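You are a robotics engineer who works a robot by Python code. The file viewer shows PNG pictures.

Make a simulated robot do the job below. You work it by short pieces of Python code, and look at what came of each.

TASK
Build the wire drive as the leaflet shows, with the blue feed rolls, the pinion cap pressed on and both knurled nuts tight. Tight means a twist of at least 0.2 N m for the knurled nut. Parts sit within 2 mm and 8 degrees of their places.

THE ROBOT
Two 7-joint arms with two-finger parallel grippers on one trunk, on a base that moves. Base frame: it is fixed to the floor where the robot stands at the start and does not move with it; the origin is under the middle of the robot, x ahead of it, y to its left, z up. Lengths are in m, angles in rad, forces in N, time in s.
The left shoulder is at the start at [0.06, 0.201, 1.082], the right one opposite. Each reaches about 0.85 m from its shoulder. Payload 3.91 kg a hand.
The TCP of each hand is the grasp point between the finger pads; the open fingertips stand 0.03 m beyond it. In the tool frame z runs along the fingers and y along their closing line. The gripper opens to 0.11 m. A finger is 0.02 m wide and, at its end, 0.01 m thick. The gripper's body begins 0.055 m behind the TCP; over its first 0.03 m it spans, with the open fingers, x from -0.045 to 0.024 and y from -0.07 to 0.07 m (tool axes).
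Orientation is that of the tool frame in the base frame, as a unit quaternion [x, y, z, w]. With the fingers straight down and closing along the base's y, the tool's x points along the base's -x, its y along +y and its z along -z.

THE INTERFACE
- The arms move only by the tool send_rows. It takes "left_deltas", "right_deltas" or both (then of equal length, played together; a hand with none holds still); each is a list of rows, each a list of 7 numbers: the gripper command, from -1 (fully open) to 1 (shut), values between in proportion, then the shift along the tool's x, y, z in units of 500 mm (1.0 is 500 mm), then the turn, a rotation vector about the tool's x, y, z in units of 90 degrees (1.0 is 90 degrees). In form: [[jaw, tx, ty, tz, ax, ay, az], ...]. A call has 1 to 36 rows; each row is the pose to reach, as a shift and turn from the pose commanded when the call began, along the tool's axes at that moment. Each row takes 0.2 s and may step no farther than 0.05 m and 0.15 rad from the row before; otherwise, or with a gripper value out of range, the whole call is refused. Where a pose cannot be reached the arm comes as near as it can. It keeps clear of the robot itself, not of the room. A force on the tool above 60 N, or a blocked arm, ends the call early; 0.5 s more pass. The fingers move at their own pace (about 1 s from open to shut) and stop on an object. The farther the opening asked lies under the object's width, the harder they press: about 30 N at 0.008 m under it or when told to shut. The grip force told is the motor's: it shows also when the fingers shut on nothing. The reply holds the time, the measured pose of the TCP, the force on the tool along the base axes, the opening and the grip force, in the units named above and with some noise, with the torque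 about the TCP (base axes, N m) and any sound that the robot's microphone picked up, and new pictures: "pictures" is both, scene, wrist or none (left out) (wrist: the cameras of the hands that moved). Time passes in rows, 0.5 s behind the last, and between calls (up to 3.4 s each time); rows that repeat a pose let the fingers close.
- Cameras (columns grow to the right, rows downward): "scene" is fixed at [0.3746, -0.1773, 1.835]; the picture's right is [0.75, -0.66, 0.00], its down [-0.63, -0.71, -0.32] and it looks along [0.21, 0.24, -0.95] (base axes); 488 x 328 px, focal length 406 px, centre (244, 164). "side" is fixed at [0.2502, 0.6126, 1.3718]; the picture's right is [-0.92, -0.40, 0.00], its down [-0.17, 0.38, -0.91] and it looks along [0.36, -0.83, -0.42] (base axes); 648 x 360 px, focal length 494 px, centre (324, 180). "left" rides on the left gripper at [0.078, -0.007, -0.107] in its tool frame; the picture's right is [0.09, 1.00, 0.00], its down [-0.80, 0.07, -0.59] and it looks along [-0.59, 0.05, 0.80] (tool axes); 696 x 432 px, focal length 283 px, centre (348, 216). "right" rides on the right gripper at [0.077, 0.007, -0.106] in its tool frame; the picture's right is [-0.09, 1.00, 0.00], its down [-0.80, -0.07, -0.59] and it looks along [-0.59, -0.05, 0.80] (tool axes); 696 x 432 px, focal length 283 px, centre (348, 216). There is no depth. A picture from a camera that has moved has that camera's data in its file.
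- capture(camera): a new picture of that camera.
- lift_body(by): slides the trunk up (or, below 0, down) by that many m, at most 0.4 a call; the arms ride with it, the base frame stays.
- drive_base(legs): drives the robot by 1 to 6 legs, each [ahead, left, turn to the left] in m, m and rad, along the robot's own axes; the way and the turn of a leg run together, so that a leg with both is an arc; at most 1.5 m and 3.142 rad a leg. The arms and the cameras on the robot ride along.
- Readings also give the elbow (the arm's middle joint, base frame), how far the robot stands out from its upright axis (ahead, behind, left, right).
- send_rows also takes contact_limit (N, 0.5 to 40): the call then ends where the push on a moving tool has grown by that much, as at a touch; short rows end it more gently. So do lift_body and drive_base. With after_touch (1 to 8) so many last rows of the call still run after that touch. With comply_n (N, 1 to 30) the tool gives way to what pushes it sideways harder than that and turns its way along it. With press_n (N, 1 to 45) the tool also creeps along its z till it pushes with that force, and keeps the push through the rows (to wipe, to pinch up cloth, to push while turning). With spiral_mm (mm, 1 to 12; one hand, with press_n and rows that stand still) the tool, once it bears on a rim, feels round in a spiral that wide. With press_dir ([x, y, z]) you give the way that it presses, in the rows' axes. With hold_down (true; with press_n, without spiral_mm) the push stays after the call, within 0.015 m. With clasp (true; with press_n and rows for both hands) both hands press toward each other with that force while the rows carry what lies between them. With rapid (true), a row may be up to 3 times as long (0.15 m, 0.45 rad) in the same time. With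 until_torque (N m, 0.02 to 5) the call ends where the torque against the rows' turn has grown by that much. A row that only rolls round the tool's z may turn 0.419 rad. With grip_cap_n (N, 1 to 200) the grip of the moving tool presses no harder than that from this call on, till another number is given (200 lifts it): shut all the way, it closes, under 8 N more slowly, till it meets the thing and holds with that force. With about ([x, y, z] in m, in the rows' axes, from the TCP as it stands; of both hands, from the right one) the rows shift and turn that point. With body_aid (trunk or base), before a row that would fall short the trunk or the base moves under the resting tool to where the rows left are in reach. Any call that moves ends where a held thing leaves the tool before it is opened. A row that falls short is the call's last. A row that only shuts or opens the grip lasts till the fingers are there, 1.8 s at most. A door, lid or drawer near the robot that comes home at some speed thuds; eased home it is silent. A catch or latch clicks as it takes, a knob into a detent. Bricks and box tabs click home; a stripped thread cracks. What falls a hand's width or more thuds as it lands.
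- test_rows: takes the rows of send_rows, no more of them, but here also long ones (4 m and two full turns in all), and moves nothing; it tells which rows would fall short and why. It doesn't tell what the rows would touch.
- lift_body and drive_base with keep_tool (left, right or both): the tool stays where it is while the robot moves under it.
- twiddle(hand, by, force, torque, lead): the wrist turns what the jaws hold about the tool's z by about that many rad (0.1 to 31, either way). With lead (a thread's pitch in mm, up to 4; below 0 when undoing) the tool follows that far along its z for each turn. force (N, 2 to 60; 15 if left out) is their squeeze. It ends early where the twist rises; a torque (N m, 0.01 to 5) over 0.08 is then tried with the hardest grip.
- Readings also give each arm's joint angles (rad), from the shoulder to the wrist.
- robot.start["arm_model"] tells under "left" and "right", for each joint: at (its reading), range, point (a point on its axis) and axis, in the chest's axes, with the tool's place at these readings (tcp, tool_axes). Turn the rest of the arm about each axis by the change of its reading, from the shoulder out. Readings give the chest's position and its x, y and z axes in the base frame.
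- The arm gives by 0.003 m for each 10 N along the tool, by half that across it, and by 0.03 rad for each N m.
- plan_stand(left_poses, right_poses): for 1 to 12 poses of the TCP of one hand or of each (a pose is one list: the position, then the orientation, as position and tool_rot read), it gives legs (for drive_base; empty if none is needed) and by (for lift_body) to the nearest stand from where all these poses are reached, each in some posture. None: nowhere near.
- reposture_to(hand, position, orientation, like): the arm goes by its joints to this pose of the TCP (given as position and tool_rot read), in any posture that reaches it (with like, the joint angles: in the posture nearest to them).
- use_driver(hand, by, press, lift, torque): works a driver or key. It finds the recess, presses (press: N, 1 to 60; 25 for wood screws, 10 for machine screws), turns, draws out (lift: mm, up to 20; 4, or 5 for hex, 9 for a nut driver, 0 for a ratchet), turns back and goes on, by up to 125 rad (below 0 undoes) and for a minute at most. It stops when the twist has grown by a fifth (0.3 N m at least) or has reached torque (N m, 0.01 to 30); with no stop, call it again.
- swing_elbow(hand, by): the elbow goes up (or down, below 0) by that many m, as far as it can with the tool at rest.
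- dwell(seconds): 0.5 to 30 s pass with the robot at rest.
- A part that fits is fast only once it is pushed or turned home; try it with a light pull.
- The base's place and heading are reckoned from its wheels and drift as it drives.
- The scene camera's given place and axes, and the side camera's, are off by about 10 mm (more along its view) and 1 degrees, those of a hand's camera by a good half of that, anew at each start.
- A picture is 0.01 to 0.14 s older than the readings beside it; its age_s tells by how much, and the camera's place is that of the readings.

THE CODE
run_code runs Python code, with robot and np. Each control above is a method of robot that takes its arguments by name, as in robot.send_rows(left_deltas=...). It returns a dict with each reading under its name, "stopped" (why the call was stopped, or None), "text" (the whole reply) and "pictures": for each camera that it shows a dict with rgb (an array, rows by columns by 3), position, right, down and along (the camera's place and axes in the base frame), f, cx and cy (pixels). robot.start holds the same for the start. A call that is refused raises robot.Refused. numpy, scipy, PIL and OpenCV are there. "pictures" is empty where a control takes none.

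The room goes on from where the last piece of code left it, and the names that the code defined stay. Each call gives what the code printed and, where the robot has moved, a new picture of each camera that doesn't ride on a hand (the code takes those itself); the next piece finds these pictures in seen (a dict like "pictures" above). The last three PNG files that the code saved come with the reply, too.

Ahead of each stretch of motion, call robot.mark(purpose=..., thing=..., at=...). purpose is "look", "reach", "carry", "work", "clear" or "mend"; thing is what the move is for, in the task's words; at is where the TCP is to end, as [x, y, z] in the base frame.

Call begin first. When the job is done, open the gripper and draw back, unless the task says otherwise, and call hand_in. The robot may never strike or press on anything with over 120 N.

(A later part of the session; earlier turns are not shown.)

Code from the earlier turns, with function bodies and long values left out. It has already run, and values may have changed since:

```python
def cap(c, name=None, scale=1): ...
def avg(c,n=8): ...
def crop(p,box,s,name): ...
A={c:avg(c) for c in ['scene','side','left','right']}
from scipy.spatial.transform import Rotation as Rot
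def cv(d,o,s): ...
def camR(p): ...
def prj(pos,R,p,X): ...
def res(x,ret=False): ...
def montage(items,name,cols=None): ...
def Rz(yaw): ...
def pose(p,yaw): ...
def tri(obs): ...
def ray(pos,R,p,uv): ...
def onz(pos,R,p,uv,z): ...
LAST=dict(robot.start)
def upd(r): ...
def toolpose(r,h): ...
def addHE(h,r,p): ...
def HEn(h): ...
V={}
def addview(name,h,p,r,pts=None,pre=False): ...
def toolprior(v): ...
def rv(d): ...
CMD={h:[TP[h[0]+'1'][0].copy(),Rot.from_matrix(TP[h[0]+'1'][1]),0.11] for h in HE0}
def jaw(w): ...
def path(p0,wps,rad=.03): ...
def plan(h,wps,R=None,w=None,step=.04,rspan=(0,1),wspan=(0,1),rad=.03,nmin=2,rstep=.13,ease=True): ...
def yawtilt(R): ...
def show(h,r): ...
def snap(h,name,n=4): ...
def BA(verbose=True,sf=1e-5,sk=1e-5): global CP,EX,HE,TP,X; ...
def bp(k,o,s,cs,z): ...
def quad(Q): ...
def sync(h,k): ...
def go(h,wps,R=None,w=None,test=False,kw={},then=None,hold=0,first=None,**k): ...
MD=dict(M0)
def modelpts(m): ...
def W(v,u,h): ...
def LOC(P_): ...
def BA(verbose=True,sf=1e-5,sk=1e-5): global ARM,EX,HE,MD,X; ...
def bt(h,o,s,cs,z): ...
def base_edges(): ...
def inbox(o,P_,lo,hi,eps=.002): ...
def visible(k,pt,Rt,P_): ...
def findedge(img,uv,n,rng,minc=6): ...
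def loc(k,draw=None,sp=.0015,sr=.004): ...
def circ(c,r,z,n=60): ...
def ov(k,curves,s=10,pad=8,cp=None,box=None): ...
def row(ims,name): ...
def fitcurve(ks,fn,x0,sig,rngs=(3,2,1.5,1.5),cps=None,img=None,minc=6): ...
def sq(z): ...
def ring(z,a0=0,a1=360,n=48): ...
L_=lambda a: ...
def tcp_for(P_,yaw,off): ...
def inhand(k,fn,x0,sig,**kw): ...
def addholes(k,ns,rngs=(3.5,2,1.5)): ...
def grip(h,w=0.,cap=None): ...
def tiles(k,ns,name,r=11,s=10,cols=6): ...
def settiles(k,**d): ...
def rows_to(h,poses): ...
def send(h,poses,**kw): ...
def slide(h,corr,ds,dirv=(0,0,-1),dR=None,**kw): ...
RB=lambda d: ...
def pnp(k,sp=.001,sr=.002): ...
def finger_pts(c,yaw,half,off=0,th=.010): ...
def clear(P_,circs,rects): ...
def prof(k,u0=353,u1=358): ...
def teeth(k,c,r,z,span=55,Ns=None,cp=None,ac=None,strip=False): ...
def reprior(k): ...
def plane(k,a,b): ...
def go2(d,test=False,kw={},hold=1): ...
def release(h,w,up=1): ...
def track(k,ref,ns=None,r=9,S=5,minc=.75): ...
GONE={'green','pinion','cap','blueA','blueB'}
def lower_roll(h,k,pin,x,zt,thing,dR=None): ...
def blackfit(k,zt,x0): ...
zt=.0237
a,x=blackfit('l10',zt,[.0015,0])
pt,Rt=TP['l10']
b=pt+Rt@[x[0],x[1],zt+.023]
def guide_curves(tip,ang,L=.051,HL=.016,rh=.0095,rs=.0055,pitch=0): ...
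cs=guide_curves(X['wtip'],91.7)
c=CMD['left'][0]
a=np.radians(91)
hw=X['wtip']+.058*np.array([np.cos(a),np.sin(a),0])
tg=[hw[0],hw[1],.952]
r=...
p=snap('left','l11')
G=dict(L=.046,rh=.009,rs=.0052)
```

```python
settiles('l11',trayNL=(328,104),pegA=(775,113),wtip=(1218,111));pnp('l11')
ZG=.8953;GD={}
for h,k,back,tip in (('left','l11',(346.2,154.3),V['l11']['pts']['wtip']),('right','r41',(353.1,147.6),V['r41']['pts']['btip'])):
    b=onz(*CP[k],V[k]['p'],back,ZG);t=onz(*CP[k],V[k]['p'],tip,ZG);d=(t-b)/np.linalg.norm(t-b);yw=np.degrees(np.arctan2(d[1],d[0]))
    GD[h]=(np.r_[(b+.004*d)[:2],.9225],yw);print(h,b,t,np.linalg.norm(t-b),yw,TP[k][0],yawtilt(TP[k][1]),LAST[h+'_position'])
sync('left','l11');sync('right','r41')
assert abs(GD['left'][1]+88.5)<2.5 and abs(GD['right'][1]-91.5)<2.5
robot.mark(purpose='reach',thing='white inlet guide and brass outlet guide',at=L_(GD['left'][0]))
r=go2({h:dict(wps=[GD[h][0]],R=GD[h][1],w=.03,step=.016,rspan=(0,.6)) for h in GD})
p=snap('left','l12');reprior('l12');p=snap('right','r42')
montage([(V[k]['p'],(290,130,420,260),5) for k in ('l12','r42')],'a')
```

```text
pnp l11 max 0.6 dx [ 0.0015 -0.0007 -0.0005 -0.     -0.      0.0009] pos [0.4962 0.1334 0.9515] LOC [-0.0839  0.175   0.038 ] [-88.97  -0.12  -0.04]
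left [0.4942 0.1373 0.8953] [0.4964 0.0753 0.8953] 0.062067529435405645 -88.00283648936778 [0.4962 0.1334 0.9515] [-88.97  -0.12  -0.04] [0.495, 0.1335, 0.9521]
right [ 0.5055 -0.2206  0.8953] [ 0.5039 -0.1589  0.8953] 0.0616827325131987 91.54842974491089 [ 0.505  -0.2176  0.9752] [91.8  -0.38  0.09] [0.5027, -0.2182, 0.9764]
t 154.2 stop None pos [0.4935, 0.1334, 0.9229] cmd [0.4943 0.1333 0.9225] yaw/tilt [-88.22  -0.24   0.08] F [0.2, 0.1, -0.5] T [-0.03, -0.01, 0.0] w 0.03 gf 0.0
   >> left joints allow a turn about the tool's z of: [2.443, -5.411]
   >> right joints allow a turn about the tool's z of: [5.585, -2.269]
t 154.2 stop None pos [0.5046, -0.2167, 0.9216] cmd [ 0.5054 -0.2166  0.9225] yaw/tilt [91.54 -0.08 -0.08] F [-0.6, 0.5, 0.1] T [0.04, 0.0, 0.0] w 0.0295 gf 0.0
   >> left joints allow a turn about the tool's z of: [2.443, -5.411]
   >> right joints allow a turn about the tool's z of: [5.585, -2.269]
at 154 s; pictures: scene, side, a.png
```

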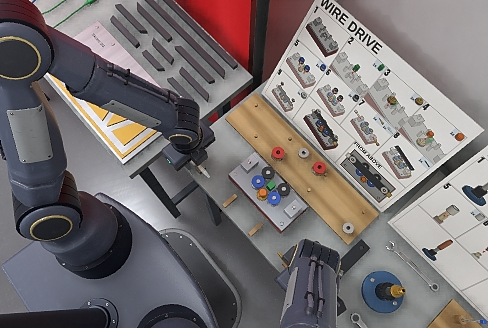

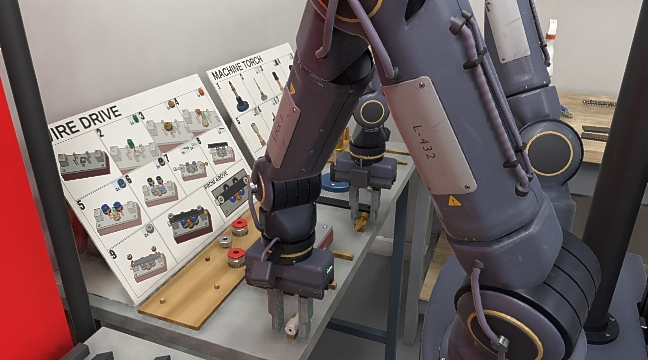

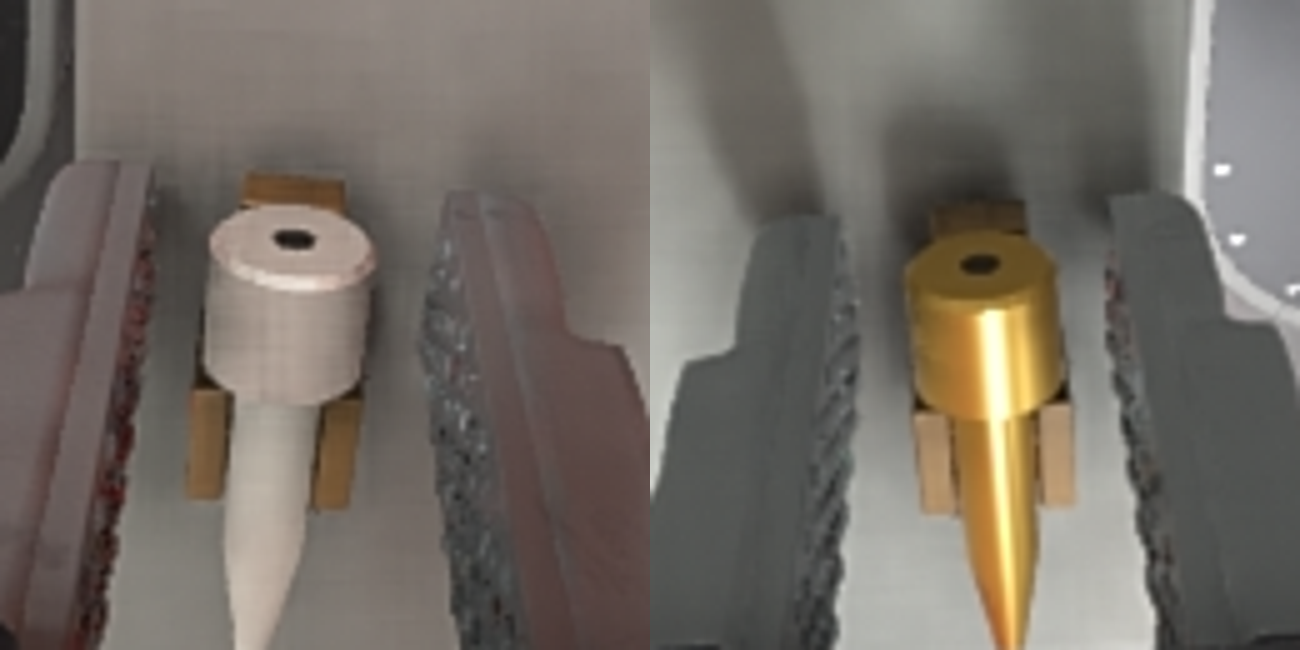

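```python
r=upd(robot.send_rows(left_deltas=[[1,0,0,0,0,0,0]],right_deltas=[[1,0,0,0,0,0,0]],grip_cap_n=30))
for h in GD: CMD[h][2]=0.;show(h,r);assert .015<r[h+'_width']<.02
snap('left','l13');track('l13','l11',['trayNL','pegA','tab']);snap('right','r43');track('r43','r41',['barF','barN','nutB','trayNR'])
ZH={'left':TP['l13'][0][2]-ZG,'right':TP['r43'][0][2]-ZG};print(ZH)
print(bt('left',(290,130),5,[(294,239)],ZH['left']),bt('right',(290,130),5,[(329,264)],ZH['right']))
sync('left','l13');sync('right','r43');YB=np.degrees(MD['yaw']);d={}
for h,s in (('left',1),('right',-1)):
    c=CMD[h][0];tg=W(0,s*.147,.015+ZH[h]);via=W(0,s*.172,.015+ZH[h])
    d[h]=dict(wps=[[c[0],c[1],tg[2]+.004],via,tg],R=YB-s*90,step=.02,rspan=(.3,.8),rad=.018)
robot.mark(purpose='carry',thing='white inlet guide and brass outlet guide',at=L_(d['left']['wps'][-1]))
r=go2(d)
GONE|={'wtip','btip'}
p=snap('left','l14');reprior('l14');crop(p,(0,40,696,280),2,'a');p=snap('right','r44');crop(p,(0,40,696,280),2,'b')
S_=avg('side',4);C_=avg('scene',4);montage([(S_,(200,190,360,320),5),(C_,(200,130,330,250),5)],'c')
```

```text
t 155.0 stop None pos [0.4933, 0.133, 0.9233] cmd [0.4943 0.1333 0.9225] yaw/tilt [-88.22   0.01  -0.32] F [-0.5, 0.1, 0.1] T [-0.03, 0.04, 0.01] w 0.0166 gf 29.6
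   >> left_mean force: [0.26, 0.03, -0.12]
   >> right_mean force: [-0.16, 0.04, 0.37]
   >> left joints allow a turn about the tool's z of: [2.443, -5.411]
   >> right joints allow a turn about the tool's z of: [5.585, -2.269]
t 155.0 stop None pos [0.5038, -0.2167, 0.9231] cmd [ 0.5054 -0.2166  0.9225] yaw/tilt [91.54 -0.24  0.08] F [1.1, 0.4, 0.2] T [-0.02, 0.01, 0.04] w 0.0167 gf 29.7
   >> left_mean force: [0.26, 0.03, -0.12]
   >> right_mean force: [-0.16, 0.04, 0.37]
   >> left joints allow a turn about the tool's z of: [2.443, -5.411]
   >> right joints allow a turn about the tool's z of: [5.585, -2.269]
2 tracked pnp l13 max 0.04 dx [ 0.0017 -0.0003  0.0002 -0.     -0.0003  0.0002] pos [0.4942 0.1335 0.9231] LOC [-0.0859  0.1751  0.0096] [-88.24   0.05  -0.33]
3 tracked pnp r43 max 1.31 dx [ 0.0002 -0.0007  0.0008 -0.0022 -0.0011  0.0008] pos [ 0.5049 -0.2173  0.9234] LOC [-0.0862 -0.1759  0.0099] [91.57 -0.1  -0.03]
{'left': np.float64(0.02782168127846618), 'right': np.float64(0.02807912233686738)}
[[ 0.0035 -0.0002  0.0278]] [[0.0033 0.0003 0.0281]]
t 157.3 stop None pos [0.5811, 0.11, 0.9576] cmd [0.581  0.1081 0.9563] yaw/tilt [-88.06  -0.01   0.32] F [1.2, 0.7, 0.5] T [0.0, -0.03, -0.02] w 0.0166 gf 29.4
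   >> left joints allow a turn about the tool's z of: [2.443, -5.236]
   >> right joints allow a turn about the tool's z of: [5.411, -2.094]
t 157.3 stop None pos [0.589, -0.1846, 0.9571] cmd [ 0.5901 -0.1858  0.9566] yaw/tilt [91.54 -0.16 -0.  ] F [-0.5, -0.2, -0.9] T [0.0, 0.01, -0.01] w 0.0167 gf 29.1
   >> left joints allow a turn about the tool's z of: [2.443, -5.236]
   >> right joints allow a turn about the tool's z of: [5.411, -2.094]
at 157 s; pictures: scene, side, a.png, b.png, c.png
```

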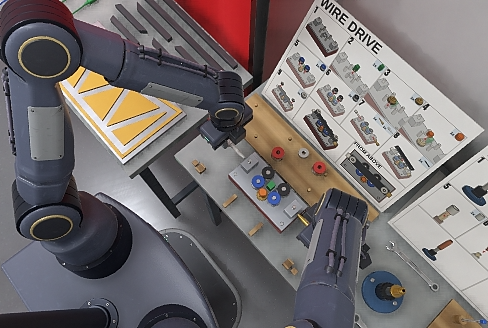

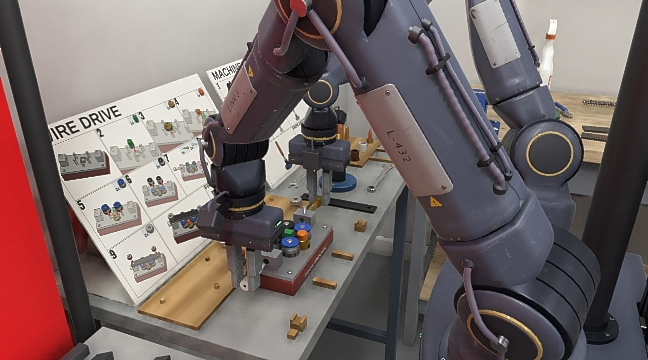

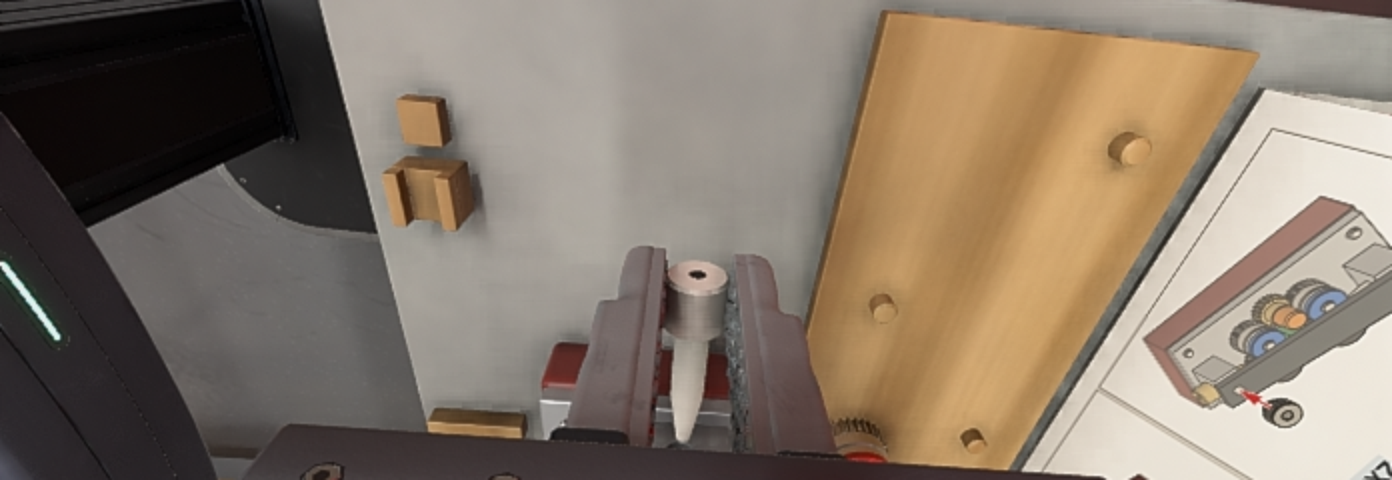

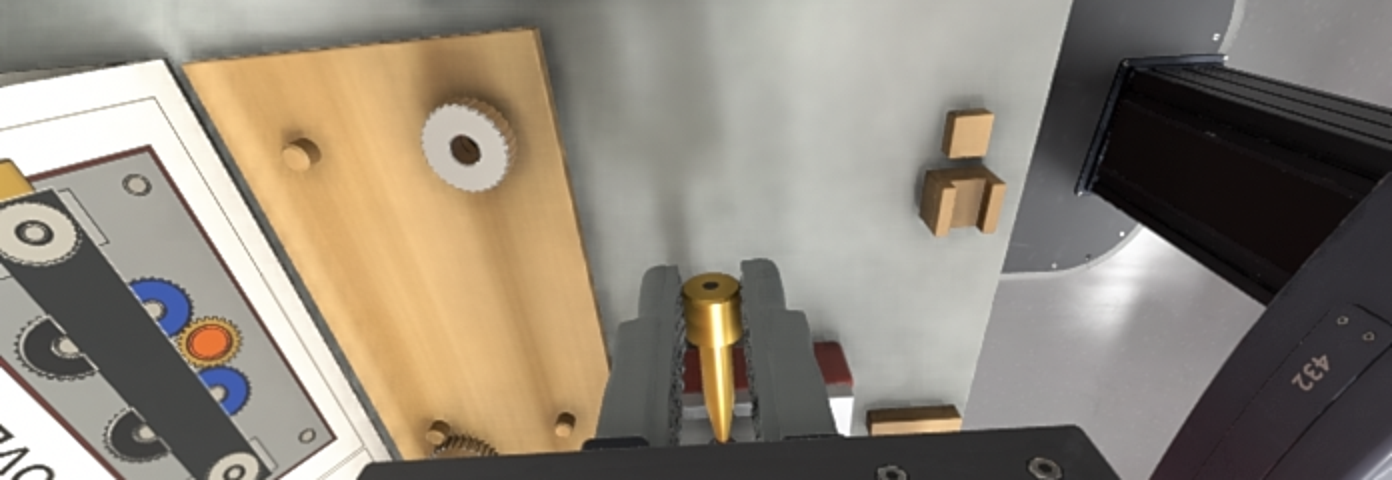

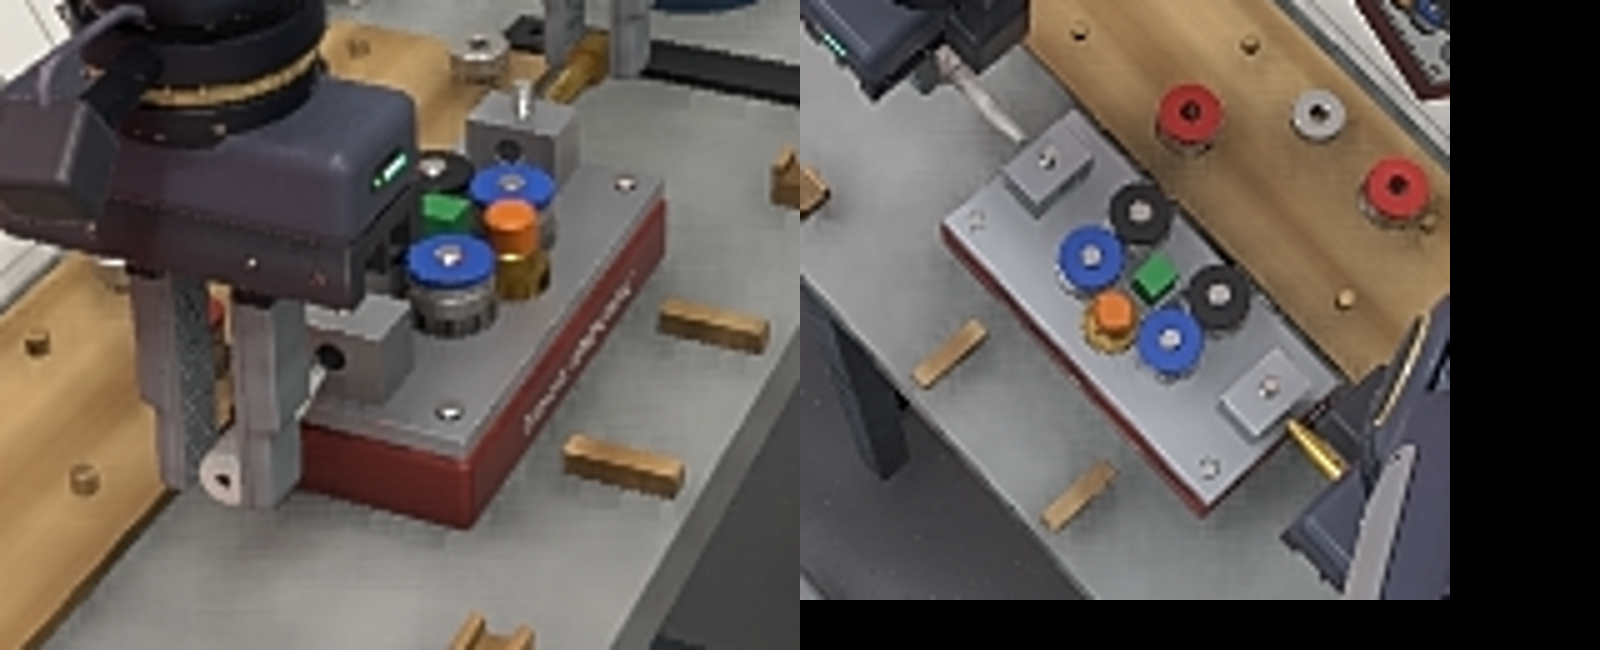

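```python
tiles('l14',['trayNL','trayFL','pegA','pegB','plNL','holeLo'],'a',r=14,s=8)
tiles('r44',['trayNR','nutB','pegC','plNR','holeRo'],'b',r=14,s=8)
montage([(V['l14']['p'],(315,160,380,275),8),(V['r44']['p'],(325,160,390,275),8)],'c')
```

```text
at 157 s; pictures: a.png, b.png, c.png
```

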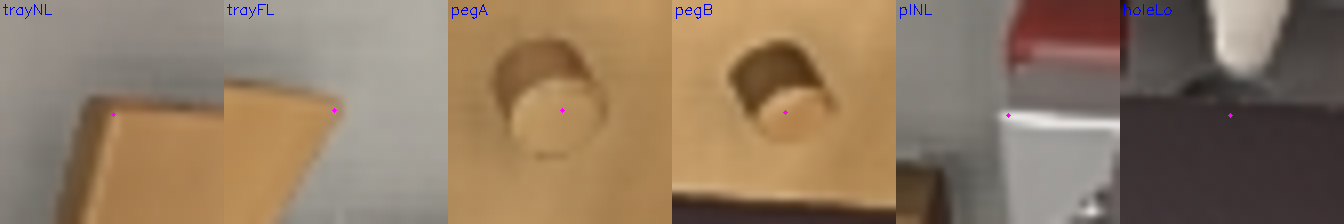

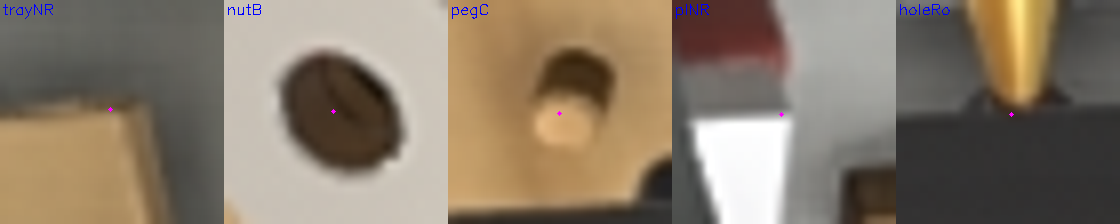

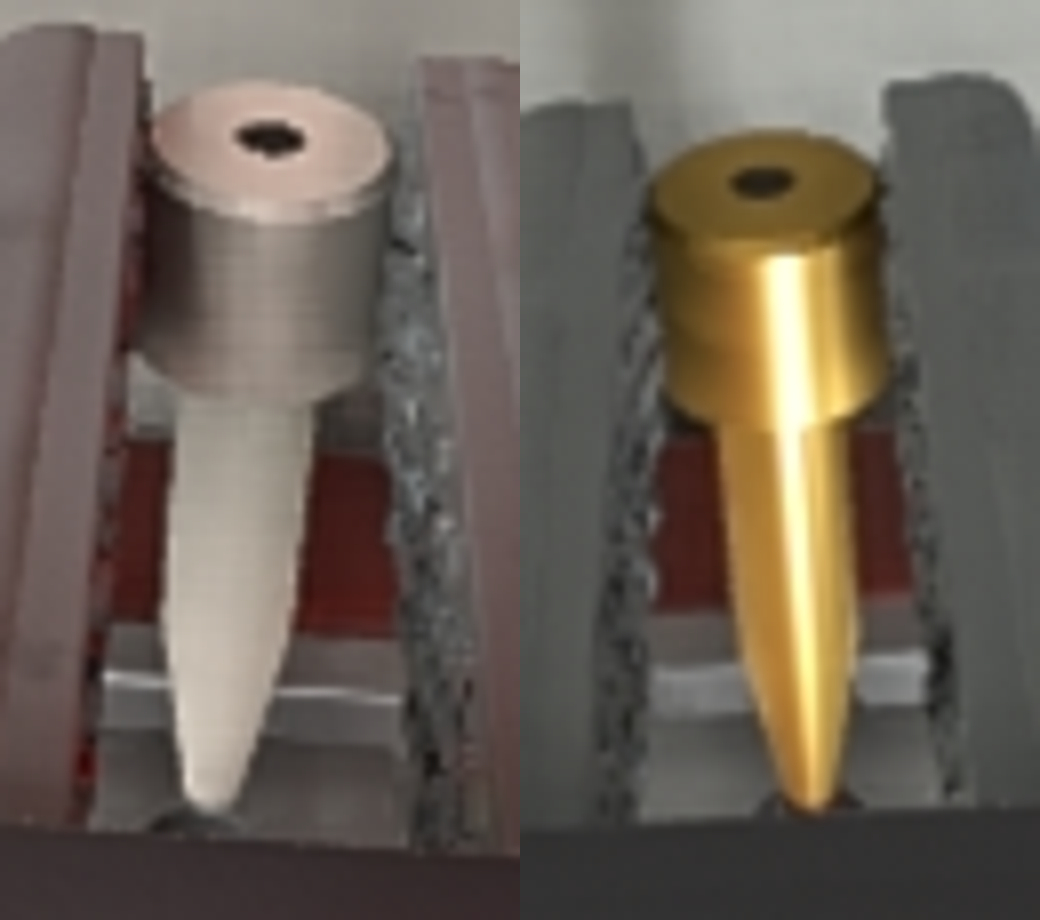

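```python
settiles('l14',trayNL=(112,111),trayFL=(345,103),pegA=(558,118),pegB=(794,116),plNL=(1001,115));pnp('l14')
settiles('r44',trayNR=(125,110),nutB=(341,113),pegC=(565,119),plNR=(792,116));pnp('r44')
GI={}
for h,k,o,bk,tp in (('left','l14',(315,160),(270,138),(211,803)),('right','r44',(325,160),(242,182),(290,805))):
    b,t=bt(h,o,8,[bk,tp],ZH[h]);GI[h]=(b,t);pt,Rt=TP[k];print(h,b,t,np.linalg.norm(t-b),'LOC back',LOC(pt+Rt@b),'tip',LOC(pt+Rt@t))
print(LOC(bp('l14',(315,160),8,[(195,812)],MD['z']+.0095)),LOC(bp('r44',(325,160),8,[(288,783)],MD['z']+.0095)))
```

```text
pnp l14 max 0.73 dx [ 0.0006 -0.0003 -0.0008  0.0001  0.0023 -0.0014] pos [0.5814 0.1088 0.9561] LOC [0.0005 0.1477 0.0426] [-88.26  -0.18   0.32]
pnp r44 max 0.45 dx [ 0.0009 -0.     -0.0004 -0.0009  0.0008  0.0006] pos [ 0.5901 -0.1844  0.9567] LOC [ 0.     -0.1456  0.0432] [91.56 -0.16  0.01]
left [ 0.0038 -0.0003  0.0278] [-0.0589  0.0007  0.0278] 0.06271218518265186 LOC back [0.0001 0.1517 0.0148] tip [0.001  0.089  0.0144]
right [ 0.0033 -0.      0.0281] [-0.0601  0.      0.0281] 0.06347828823344731 LOC back [-0.     -0.1489  0.0151] tip [ 0.0001 -0.0855  0.0151]
[[0.     0.0828 0.0095]] [[ 0.0003 -0.0826  0.0095]]
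at 157 s; pictures: none, as the robot has not moved
```

```python
def send2(d,**kw):
    r=upd(robot.send_rows(**{h+'_deltas':rows_to(h,d[h]) for h in d},**kw))
    for h in d:
        q=d[h][-1];CMD[h]=[np.array(q[0],float),q[1],q[2] if len(q)>2 else CMD[h][2]]
        if r['stopped']: CMD[h][0]=np.array(r[h+'_position']);CMD[h][1]=Rot.from_quat(r[h+'_tool_rot'])
        show(h,r)
    return r
sync('left','l14');sync('right','r44');d={}
fr=np.array([2,5,9,13,17,20,23,26,29.5,33.5,37.5,41.5,45,47.5,49])/49
for h,s,L,corr,dy in (('left',-1,.0494,[-.0003,0,.0003],-.4),('right',1,.0466,[0,0,-.0002],.1)):
    c,R,_=CMD[h];d[h]=[(c+RB(corr)*min(1,(i+1)/3)+RB([0,s*L*f,0]),Rot.from_euler('z',dy*min(1,(i+1)/3),degrees=True)*R) for i,f in enumerate(fr)]
robot.mark(purpose='carry',thing='white inlet guide and brass outlet guide',at=L_(d['left'][-1][0]))
r=send2(d,contact_limit=9)
snap('left','l15');reprior('l15');snap('right','r45')
montage([(V[k]['p'],(270,130,440,270),4.5) for k in ('l15','r45')],'c')
tiles('l15',['screwL','plNL','plFL','pegA','pegB','redA'],'a',r=14,s=8)
tiles('r45',['screwR','plNR','plFR','pegC','redB'],'b',r=14,s=8)
```

```text
t 160.6 stop None pos [0.5824, 0.0597, 0.9572] cmd [0.5827 0.0594 0.9564] yaw/tilt [-88.22  -0.01   0.32] F [-0.7, 0.6, 2.8] T [-0.09, 0.02, -0.06] w 0.0166 gf 30.1
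   >> left joints allow a turn about the tool's z of: [2.443, -5.061]
   >> right joints allow a turn about the tool's z of: [5.236, -2.269]
t 160.6 stop None pos [0.5885, -0.1388, 0.9568] cmd [ 0.5887 -0.1378  0.9565] yaw/tilt [91.78 -0.08  0.08] F [1.3, -0.1, -0.1] T [-0.01, -0.04, -0.07] w 0.0167 gf 29.7
   >> left joints allow a turn about the tool's z of: [2.443, -5.061]
   >> right joints allow a turn about the tool's z of: [5.236, -2.269]
at 161 s; pictures: scene, side, c.png, a.png, b.png
```

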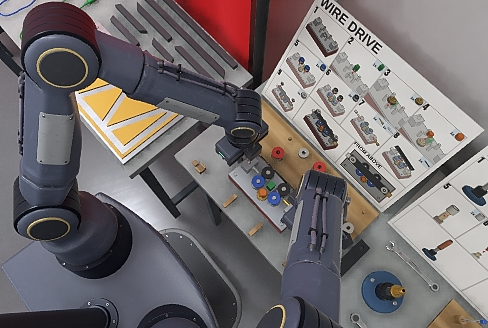

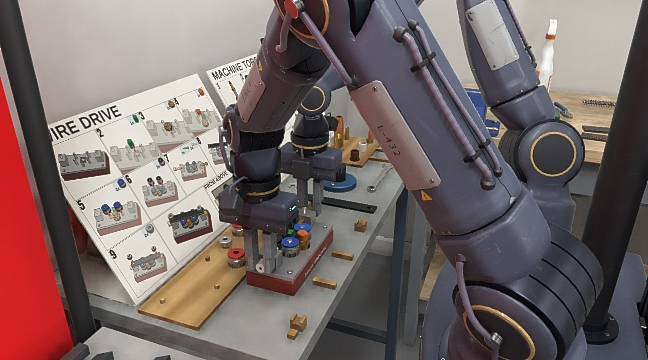

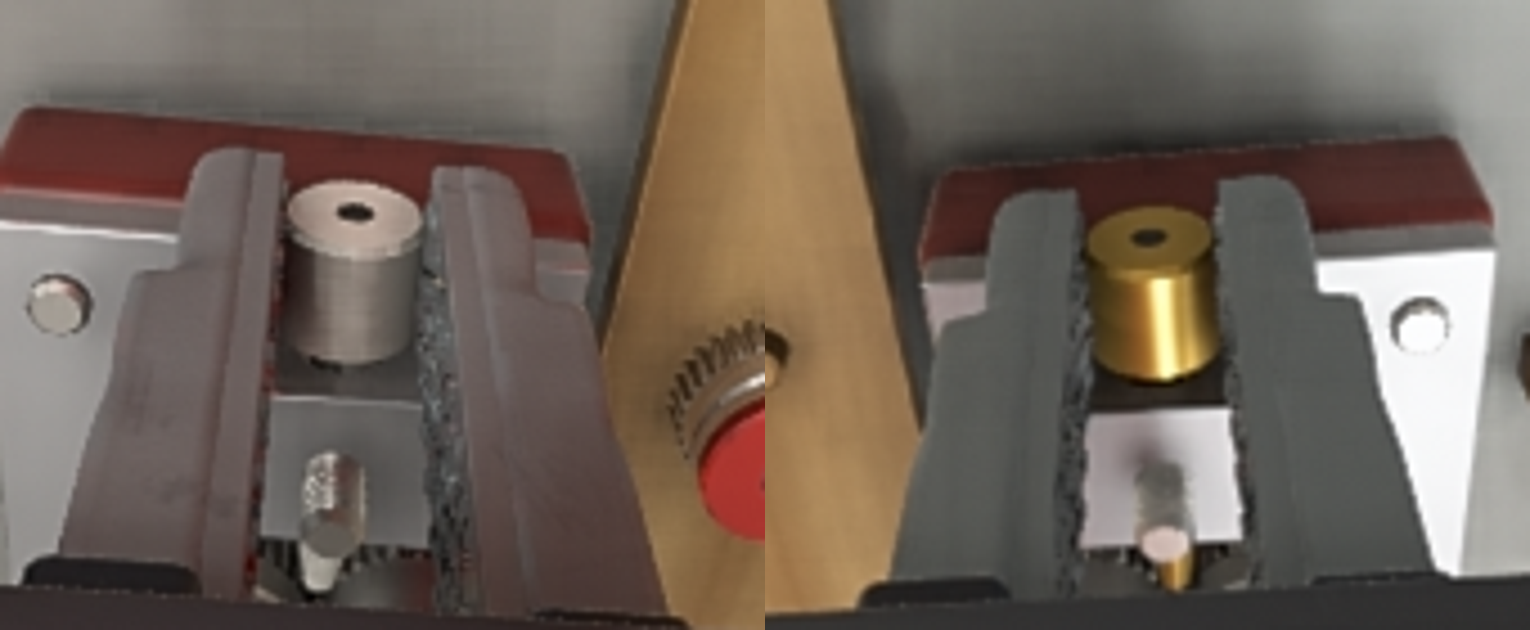

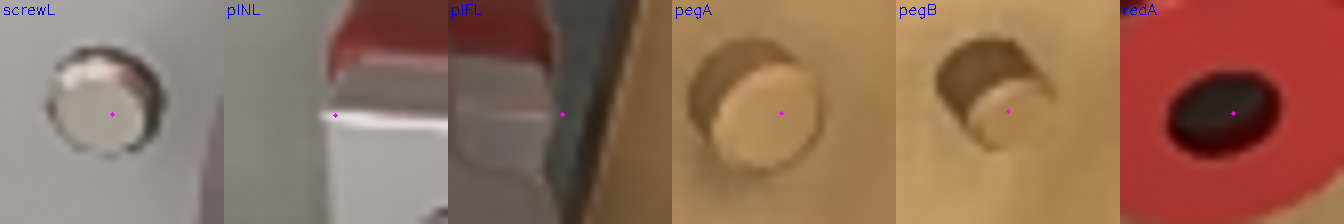

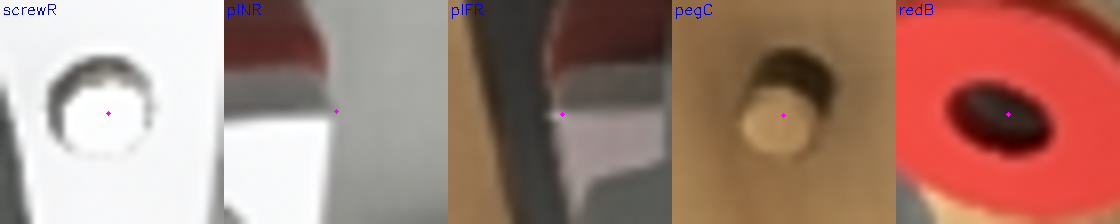

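```python
settiles('l15',screwL=(99,116),plNL=(322,115),plFL=(548,115),pegA=(768,115),redA=(1224,115));pnp('l15')
settiles('r45',screwR=(104,120),plNR=(329,114),plFR=(549,114),pegC=(777,122),redB=(1001,119));pnp('r45')
d={}
for h,k,s,dz in (('left','l15',-1,.0006),('right','r45',1,0)):
    pt,Rt=TP[k];gap=abs(LOC(pt+Rt@GI[h][0])[1])-.016-.0828;print(h,'gap',gap)
    c,R,_=CMD[h];d[h]=[(c+RB([0,s*a,dz]),R) for a in (gap*.4,gap*.75,gap,gap+.0008,gap+.0016,gap+.0016,gap+.0016)]
robot.mark(purpose='work',thing='white inlet guide and brass outlet guide',at=L_(d['left'][-1][0]))
r=send2(d)
snap('left','l16');track('l16','l15');snap('right','r46');track('r46','r45')
for h,k in (('left','l16'),('right','r46')): pt,Rt=TP[k];print(h,'gap',abs(LOC(pt+Rt@GI[h][0])[1])-.016-.0828)
montage([(V[k]['p'],(300,150,410,270),5) for k in ('l16','r46')],'c')
```

```text
pnp l15 max 0.19 dx [ 0.001   0.0001 -0.0001  0.0003  0.0002  0.    ] pos [0.5826 0.0605 0.9568] LOC [0.0002 0.0994 0.0433] [-88.27  -0.08   0.32]
pnp r45 max 0.54 dx [-0.0007  0.     -0.0006 -0.0005 -0.0005 -0.0008] pos [ 0.5883 -0.1385  0.9563] LOC [-0.0004 -0.0997  0.0428] [91.81 -0.05  0.04]
left gap 0.004578137104276195
right gap 0.004219656324486648
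t 162.1 stop None pos [0.5818, 0.0567, 0.9577] cmd [0.5829 0.0533 0.957 ] yaw/tilt [-88.05  -0.17   0.65] F [-0.5, 5.3, 1.1] T [0.11, -0.01, -0.04] w 0.0166 gf 30.0
   >> left_mean force: [-0.27, 5.44, 0.4]
   >> right_mean force: [1.09, -3.94, 1.95]
   >> left joints allow a turn about the tool's z of: [2.618, -5.061]
   >> right joints allow a turn about the tool's z of: [5.236, -2.269]
t 162.1 stop None pos [0.5872, -0.1343, 0.9566] cmd [ 0.5885 -0.132   0.9565] yaw/tilt [91.78 -0.08  0.08] F [1.7, -3.6, 1.7] T [-0.05, -0.05, -0.06] w 0.0167 gf 29.9
   >> left_mean force: [-0.27, 5.44, 0.4]
   >> right_mean force: [1.09, -3.94, 1.95]
   >> left joints allow a turn about the tool's z of: [2.618, -5.061]
   >> right joints allow a turn about the tool's z of: [5.236, -2.269]
5 tracked pnp l16 max 0.12 dx [ 0.0012 -0.     -0.0003 -0.0001 -0.0002 -0.0003] pos [0.5825 0.0566 0.957 ] LOC [-0.0001  0.0955  0.0435] [-88.23  -0.15   0.67]
5 tracked pnp r46 max 0.3 dx [ 0.0006 -0.0004 -0.0004 -0.0004 -0.     -0.0011] pos [ 0.5881 -0.1343  0.9562] LOC [-0.0004 -0.0955  0.0428] [91.75 -0.05  0.02]
left gap 0.0008345154766622037
right gap 1.8067482660449885e-05
at 162 s; pictures: scene, side, c.png
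```

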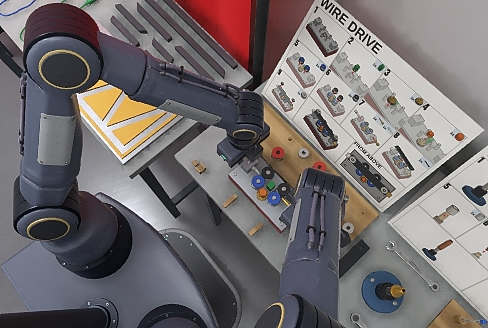

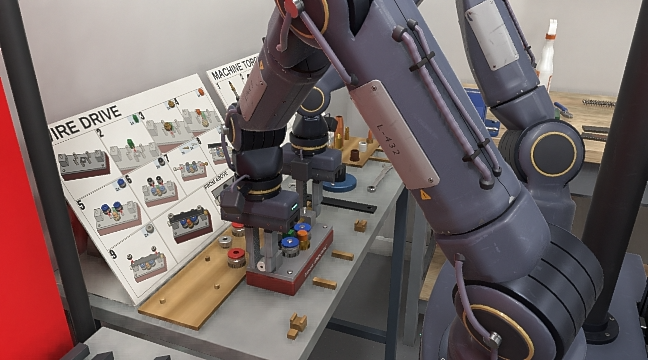

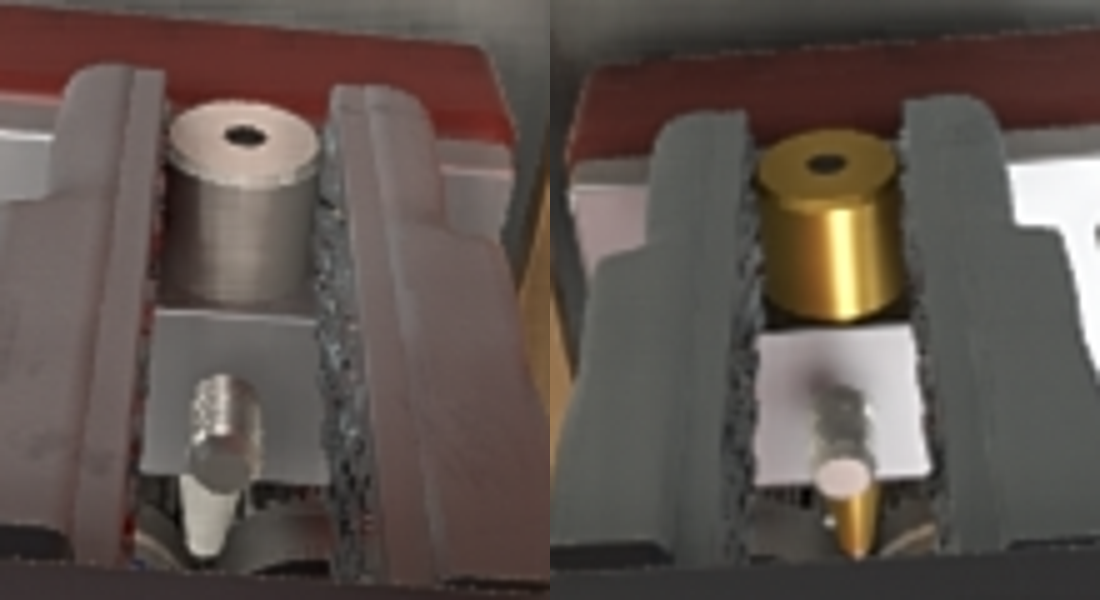

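```python
d={h:[(CMD[h][0]+RB([0,s*a,0]),CMD[h][1]) for a in (.0018,.0035,.0035,.0035)] for h,s in (('left',-1),('right',1))}
r=send2(d)
snap('left','l17');track('l17','l15');snap('right','r47');track('r47','r45')
for h,k in (('left','l17'),('right','r47')): pt,Rt=TP[k];print(h,'gap',abs(LOC(pt+Rt@GI[h][0])[1])-.016-.0828)
montage([(V[k]['p'],(300,150,410,270),5) for k in ('l17','r47')],'c')
# the bar, from earlier pictures
zb=X['barN'][2];Q=bp('r41',(0,0),2,[(175,105),(709,57),(714,154),(222,195)],zb);quad(Q);print(X['barN'],X['barF'],X['tab'],X['trayNR'],X['nutA'],X['nutB'])
e=(X['barF']-X['barN']);print(np.linalg.norm(e),np.degrees(np.arctan2(e[1],e[0])))
for k,n in (('r41','barN'),('r41','barF'),('r12','barF'),('r7','barF')): fitcurve([k],ring(zb),[*X[n][:2],.0045],[.001,.001,.001],rngs=(2,1.5),minc=3)
ln=lambda a,b:np.linspace(a,b,25)
row([ov('r4',[ln(Q[3],Q[3]*.85+Q[2]*.15),ln(Q[3],Q[3]*.85+Q[2]*.15)-[0,0,.005]],14,6),ov('r9',[ln(Q[2],Q[2]*.85+Q[3]*.15),ln(Q[2],Q[2]*.85+Q[3]*.15)-[0,0,.005]],14,6)],'b')
```

```text
t 163.0 stop None pos [0.582, 0.0563, 0.9576] cmd [0.583  0.0498 0.957 ] yaw/tilt [-88.05  -0.26   1.21] F [-1.5, 14.7, 4.6] T [0.3, 0.03, -0.06] w 0.0166 gf 29.8
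   >> left_mean force: [-1.33, 15.56, 3.27]
   >> right_mean force: [0.18, -12.49, 3.19]
   >> left joints allow a turn about the tool's z of: [2.618, -5.061]
   >> right joints allow a turn about the tool's z of: [5.236, -2.443]
t 163.0 stop None pos [0.5872, -0.134, 0.9565] cmd [ 0.5884 -0.1285  0.9565] yaw/tilt [91.94 -0.23 -0.57] F [0.7, -13.0, 3.2] T [-0.15, 0.02, -0.02] w 0.0167 gf 30.4
   >> left_mean force: [-1.33, 15.56, 3.27]
   >> right_mean force: [0.18, -12.49, 3.19]
   >> left joints allow a turn about the tool's z of: [2.618, -5.061]
   >> right joints allow a turn about the tool's z of: [5.236, -2.443]
5 tracked pnp l17 max 0.18 dx [ 0.0015  0.0007  0.0002 -0.0001 -0.0004 -0.0006] pos [0.5826 0.0562 0.957 ] LOC [0.     0.0952 0.0435] [-88.11  -0.26   1.21]
5 tracked pnp r47 max 0.24 dx [-0.0003 -0.0003 -0.0004 -0.0004  0.0002 -0.0017] pos [ 0.5883 -0.1342  0.9565] LOC [-0.0002 -0.0953  0.043 ] [91.77 -0.26 -0.59]
left gap 0.0007408112976160369
right gap 0.00015430591251203163
centre [ 0.5865 -0.2764  0.8837] len [0.1701 0.027  0.1707 0.0272] ang [-178.6   91.4    1.5  -89.8]
[ 0.5149 -0.278   0.8837] [ 0.6583 -0.2747  0.8837] [0.468  0.1812 0.8781] [ 0.6387 -0.2501  0.8848] [ 0.7077 -0.0239  0.9014] [ 0.661  -0.2219  0.9015]
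0.14345830489552694 1.31906766709594
fit ['r41'] [ 0.5147 -0.2778  0.0047] n 47 med 0.19
fit ['r41'] [ 0.658  -0.2745  0.0046] n 47 med 0.14
fit ['r12'] [ 0.6583 -0.2746  0.0046] n 47 med 0.19
fit ['r7'] [ 0.6581 -0.2745  0.0046] n 42 med 0.14
at 163 s; pictures: scene, side, c.png, b.png
```

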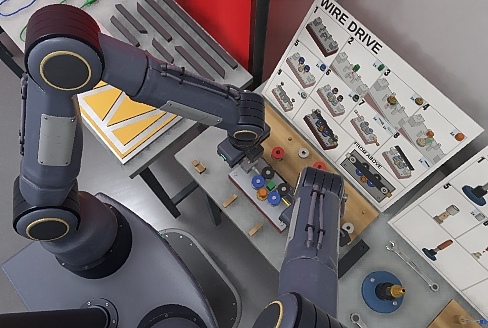

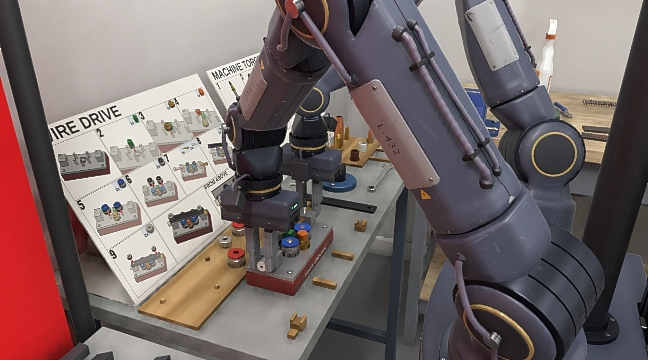

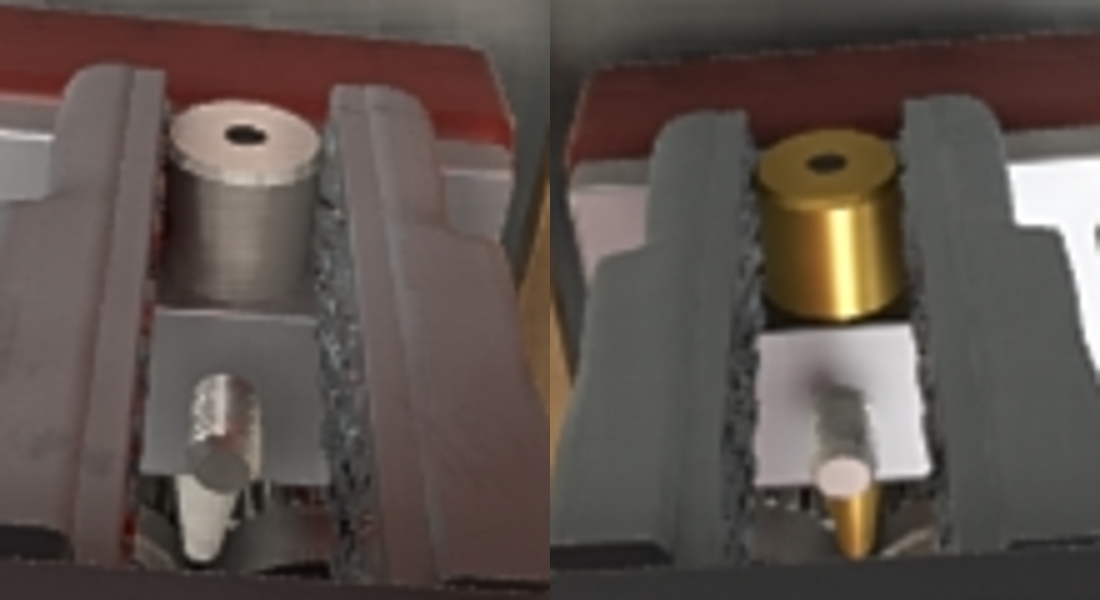

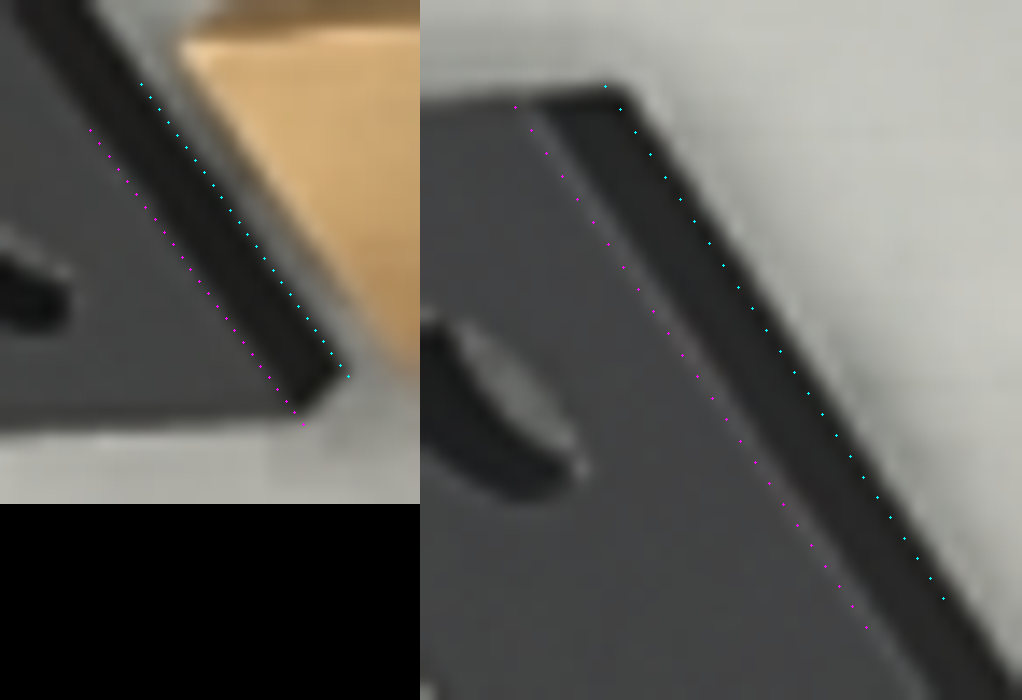

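```python
print('torch top',tri([(*CP['r1'],V['r1']['p'],(205,164.5)),(*CP['scene'],A['scene'],(402,292))]))
d={h:[(CMD[h][0]+RB([0,-s*L*a,0]),CMD[h][1],w) for a,w in ((.5,0),(.9,0),(1,.027),(1,.027))] for h,s,L in (('left',-1,.0062),('right',1,.0055))}
robot.mark(purpose='clear',thing='white inlet guide and brass outlet guide',at=L_(d['left'][-1][0]))
r=send2(d);assert r['left_width']>.023 and r['right_width']>.023
ab=np.radians(1.35);tg=np.array([.5864,-.2762,.93])-.024*np.array([np.cos(ab),np.sin(ab),0])
cl=CMD['left'][0];c=CMD['right'][0]
robot.mark(purpose='reach',thing='black bar',at=L_(tg))
r=go2(dict(right=dict(wps=[[c[0],c[1]-.003,1.0],[tg[0],tg[1],.995],tg],R=1.35,w=.04,step=.03,rspan=(.15,.85),wspan=(.25,.7),rad=.02,rstep=.145),
 left=dict(wps=[[cl[0],cl[1]+.003,1.01],[.62,.14,1.03]],R=-50,w=.04,rad=.02,rspan=(.3,1),wspan=(.3,1),step=.025)))
p=snap('right','r48');crop(p,(0,0,696,280),2,'a')
S_=avg('side',4);C_=avg('scene',4);montage([(S_,(230,190,350,300),6),(C_,(215,135,325,245),6)],'c')
```

```text
torch top [ 0.6247 -0.3733  0.9968]
t 164.3 stop None pos [0.5818, 0.0548, 0.9575] cmd [0.5828 0.056  0.957 ] yaw/tilt [-88.54   0.16   0.49] F [0.1, -0.3, -0.7] T [-0.02, 0.0, 0.0] w 0.0266 gf 0.0
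   >> left joints allow a turn about the tool's z of: [2.443, -5.061]
   >> right joints allow a turn about the tool's z of: [5.236, -2.269]
t 164.3 stop None pos [0.5884, -0.1345, 0.9566] cmd [ 0.5886 -0.134   0.9565] yaw/tilt [91.94  0.24  0.09] F [0.0, 0.3, -1.6] T [0.0, 0.01, 0.02] w 0.0266 gf 0.1
   >> left joints allow a turn about the tool's z of: [2.443, -5.061]
   >> right joints allow a turn about the tool's z of: [5.236, -2.269]
t 168.5 stop None pos [0.5627, -0.2777, 0.9284] cmd [ 0.5624 -0.2768  0.93  ] yaw/tilt [1.6  0.11 0.  ] F [-0.4, -0.4, -0.1] T [0.01, 0.0, 0.01] w 0.0395 gf 0.1
   >> left joints allow a turn about the tool's z of: [2.793, -4.538]
   >> right joints allow a turn about the tool's z of: [4.189, -3.491]
t 168.5 stop None pos [0.6176, 0.1404, 1.0305] cmd [0.62 0.14 1.03] yaw/tilt [-49.9   -0.05  -0.1 ] F [0.5, 0.8, 0.0] T [-0.02, 0.0, 0.0] w 0.0404 gf 0.0
   >> left joints allow a turn about the tool's z of: [2.793, -4.538]
   >> right joints allow a turn about the tool's z of: [4.189, -3.491]
at 169 s; pictures: scene, side, a.png, c.png
```

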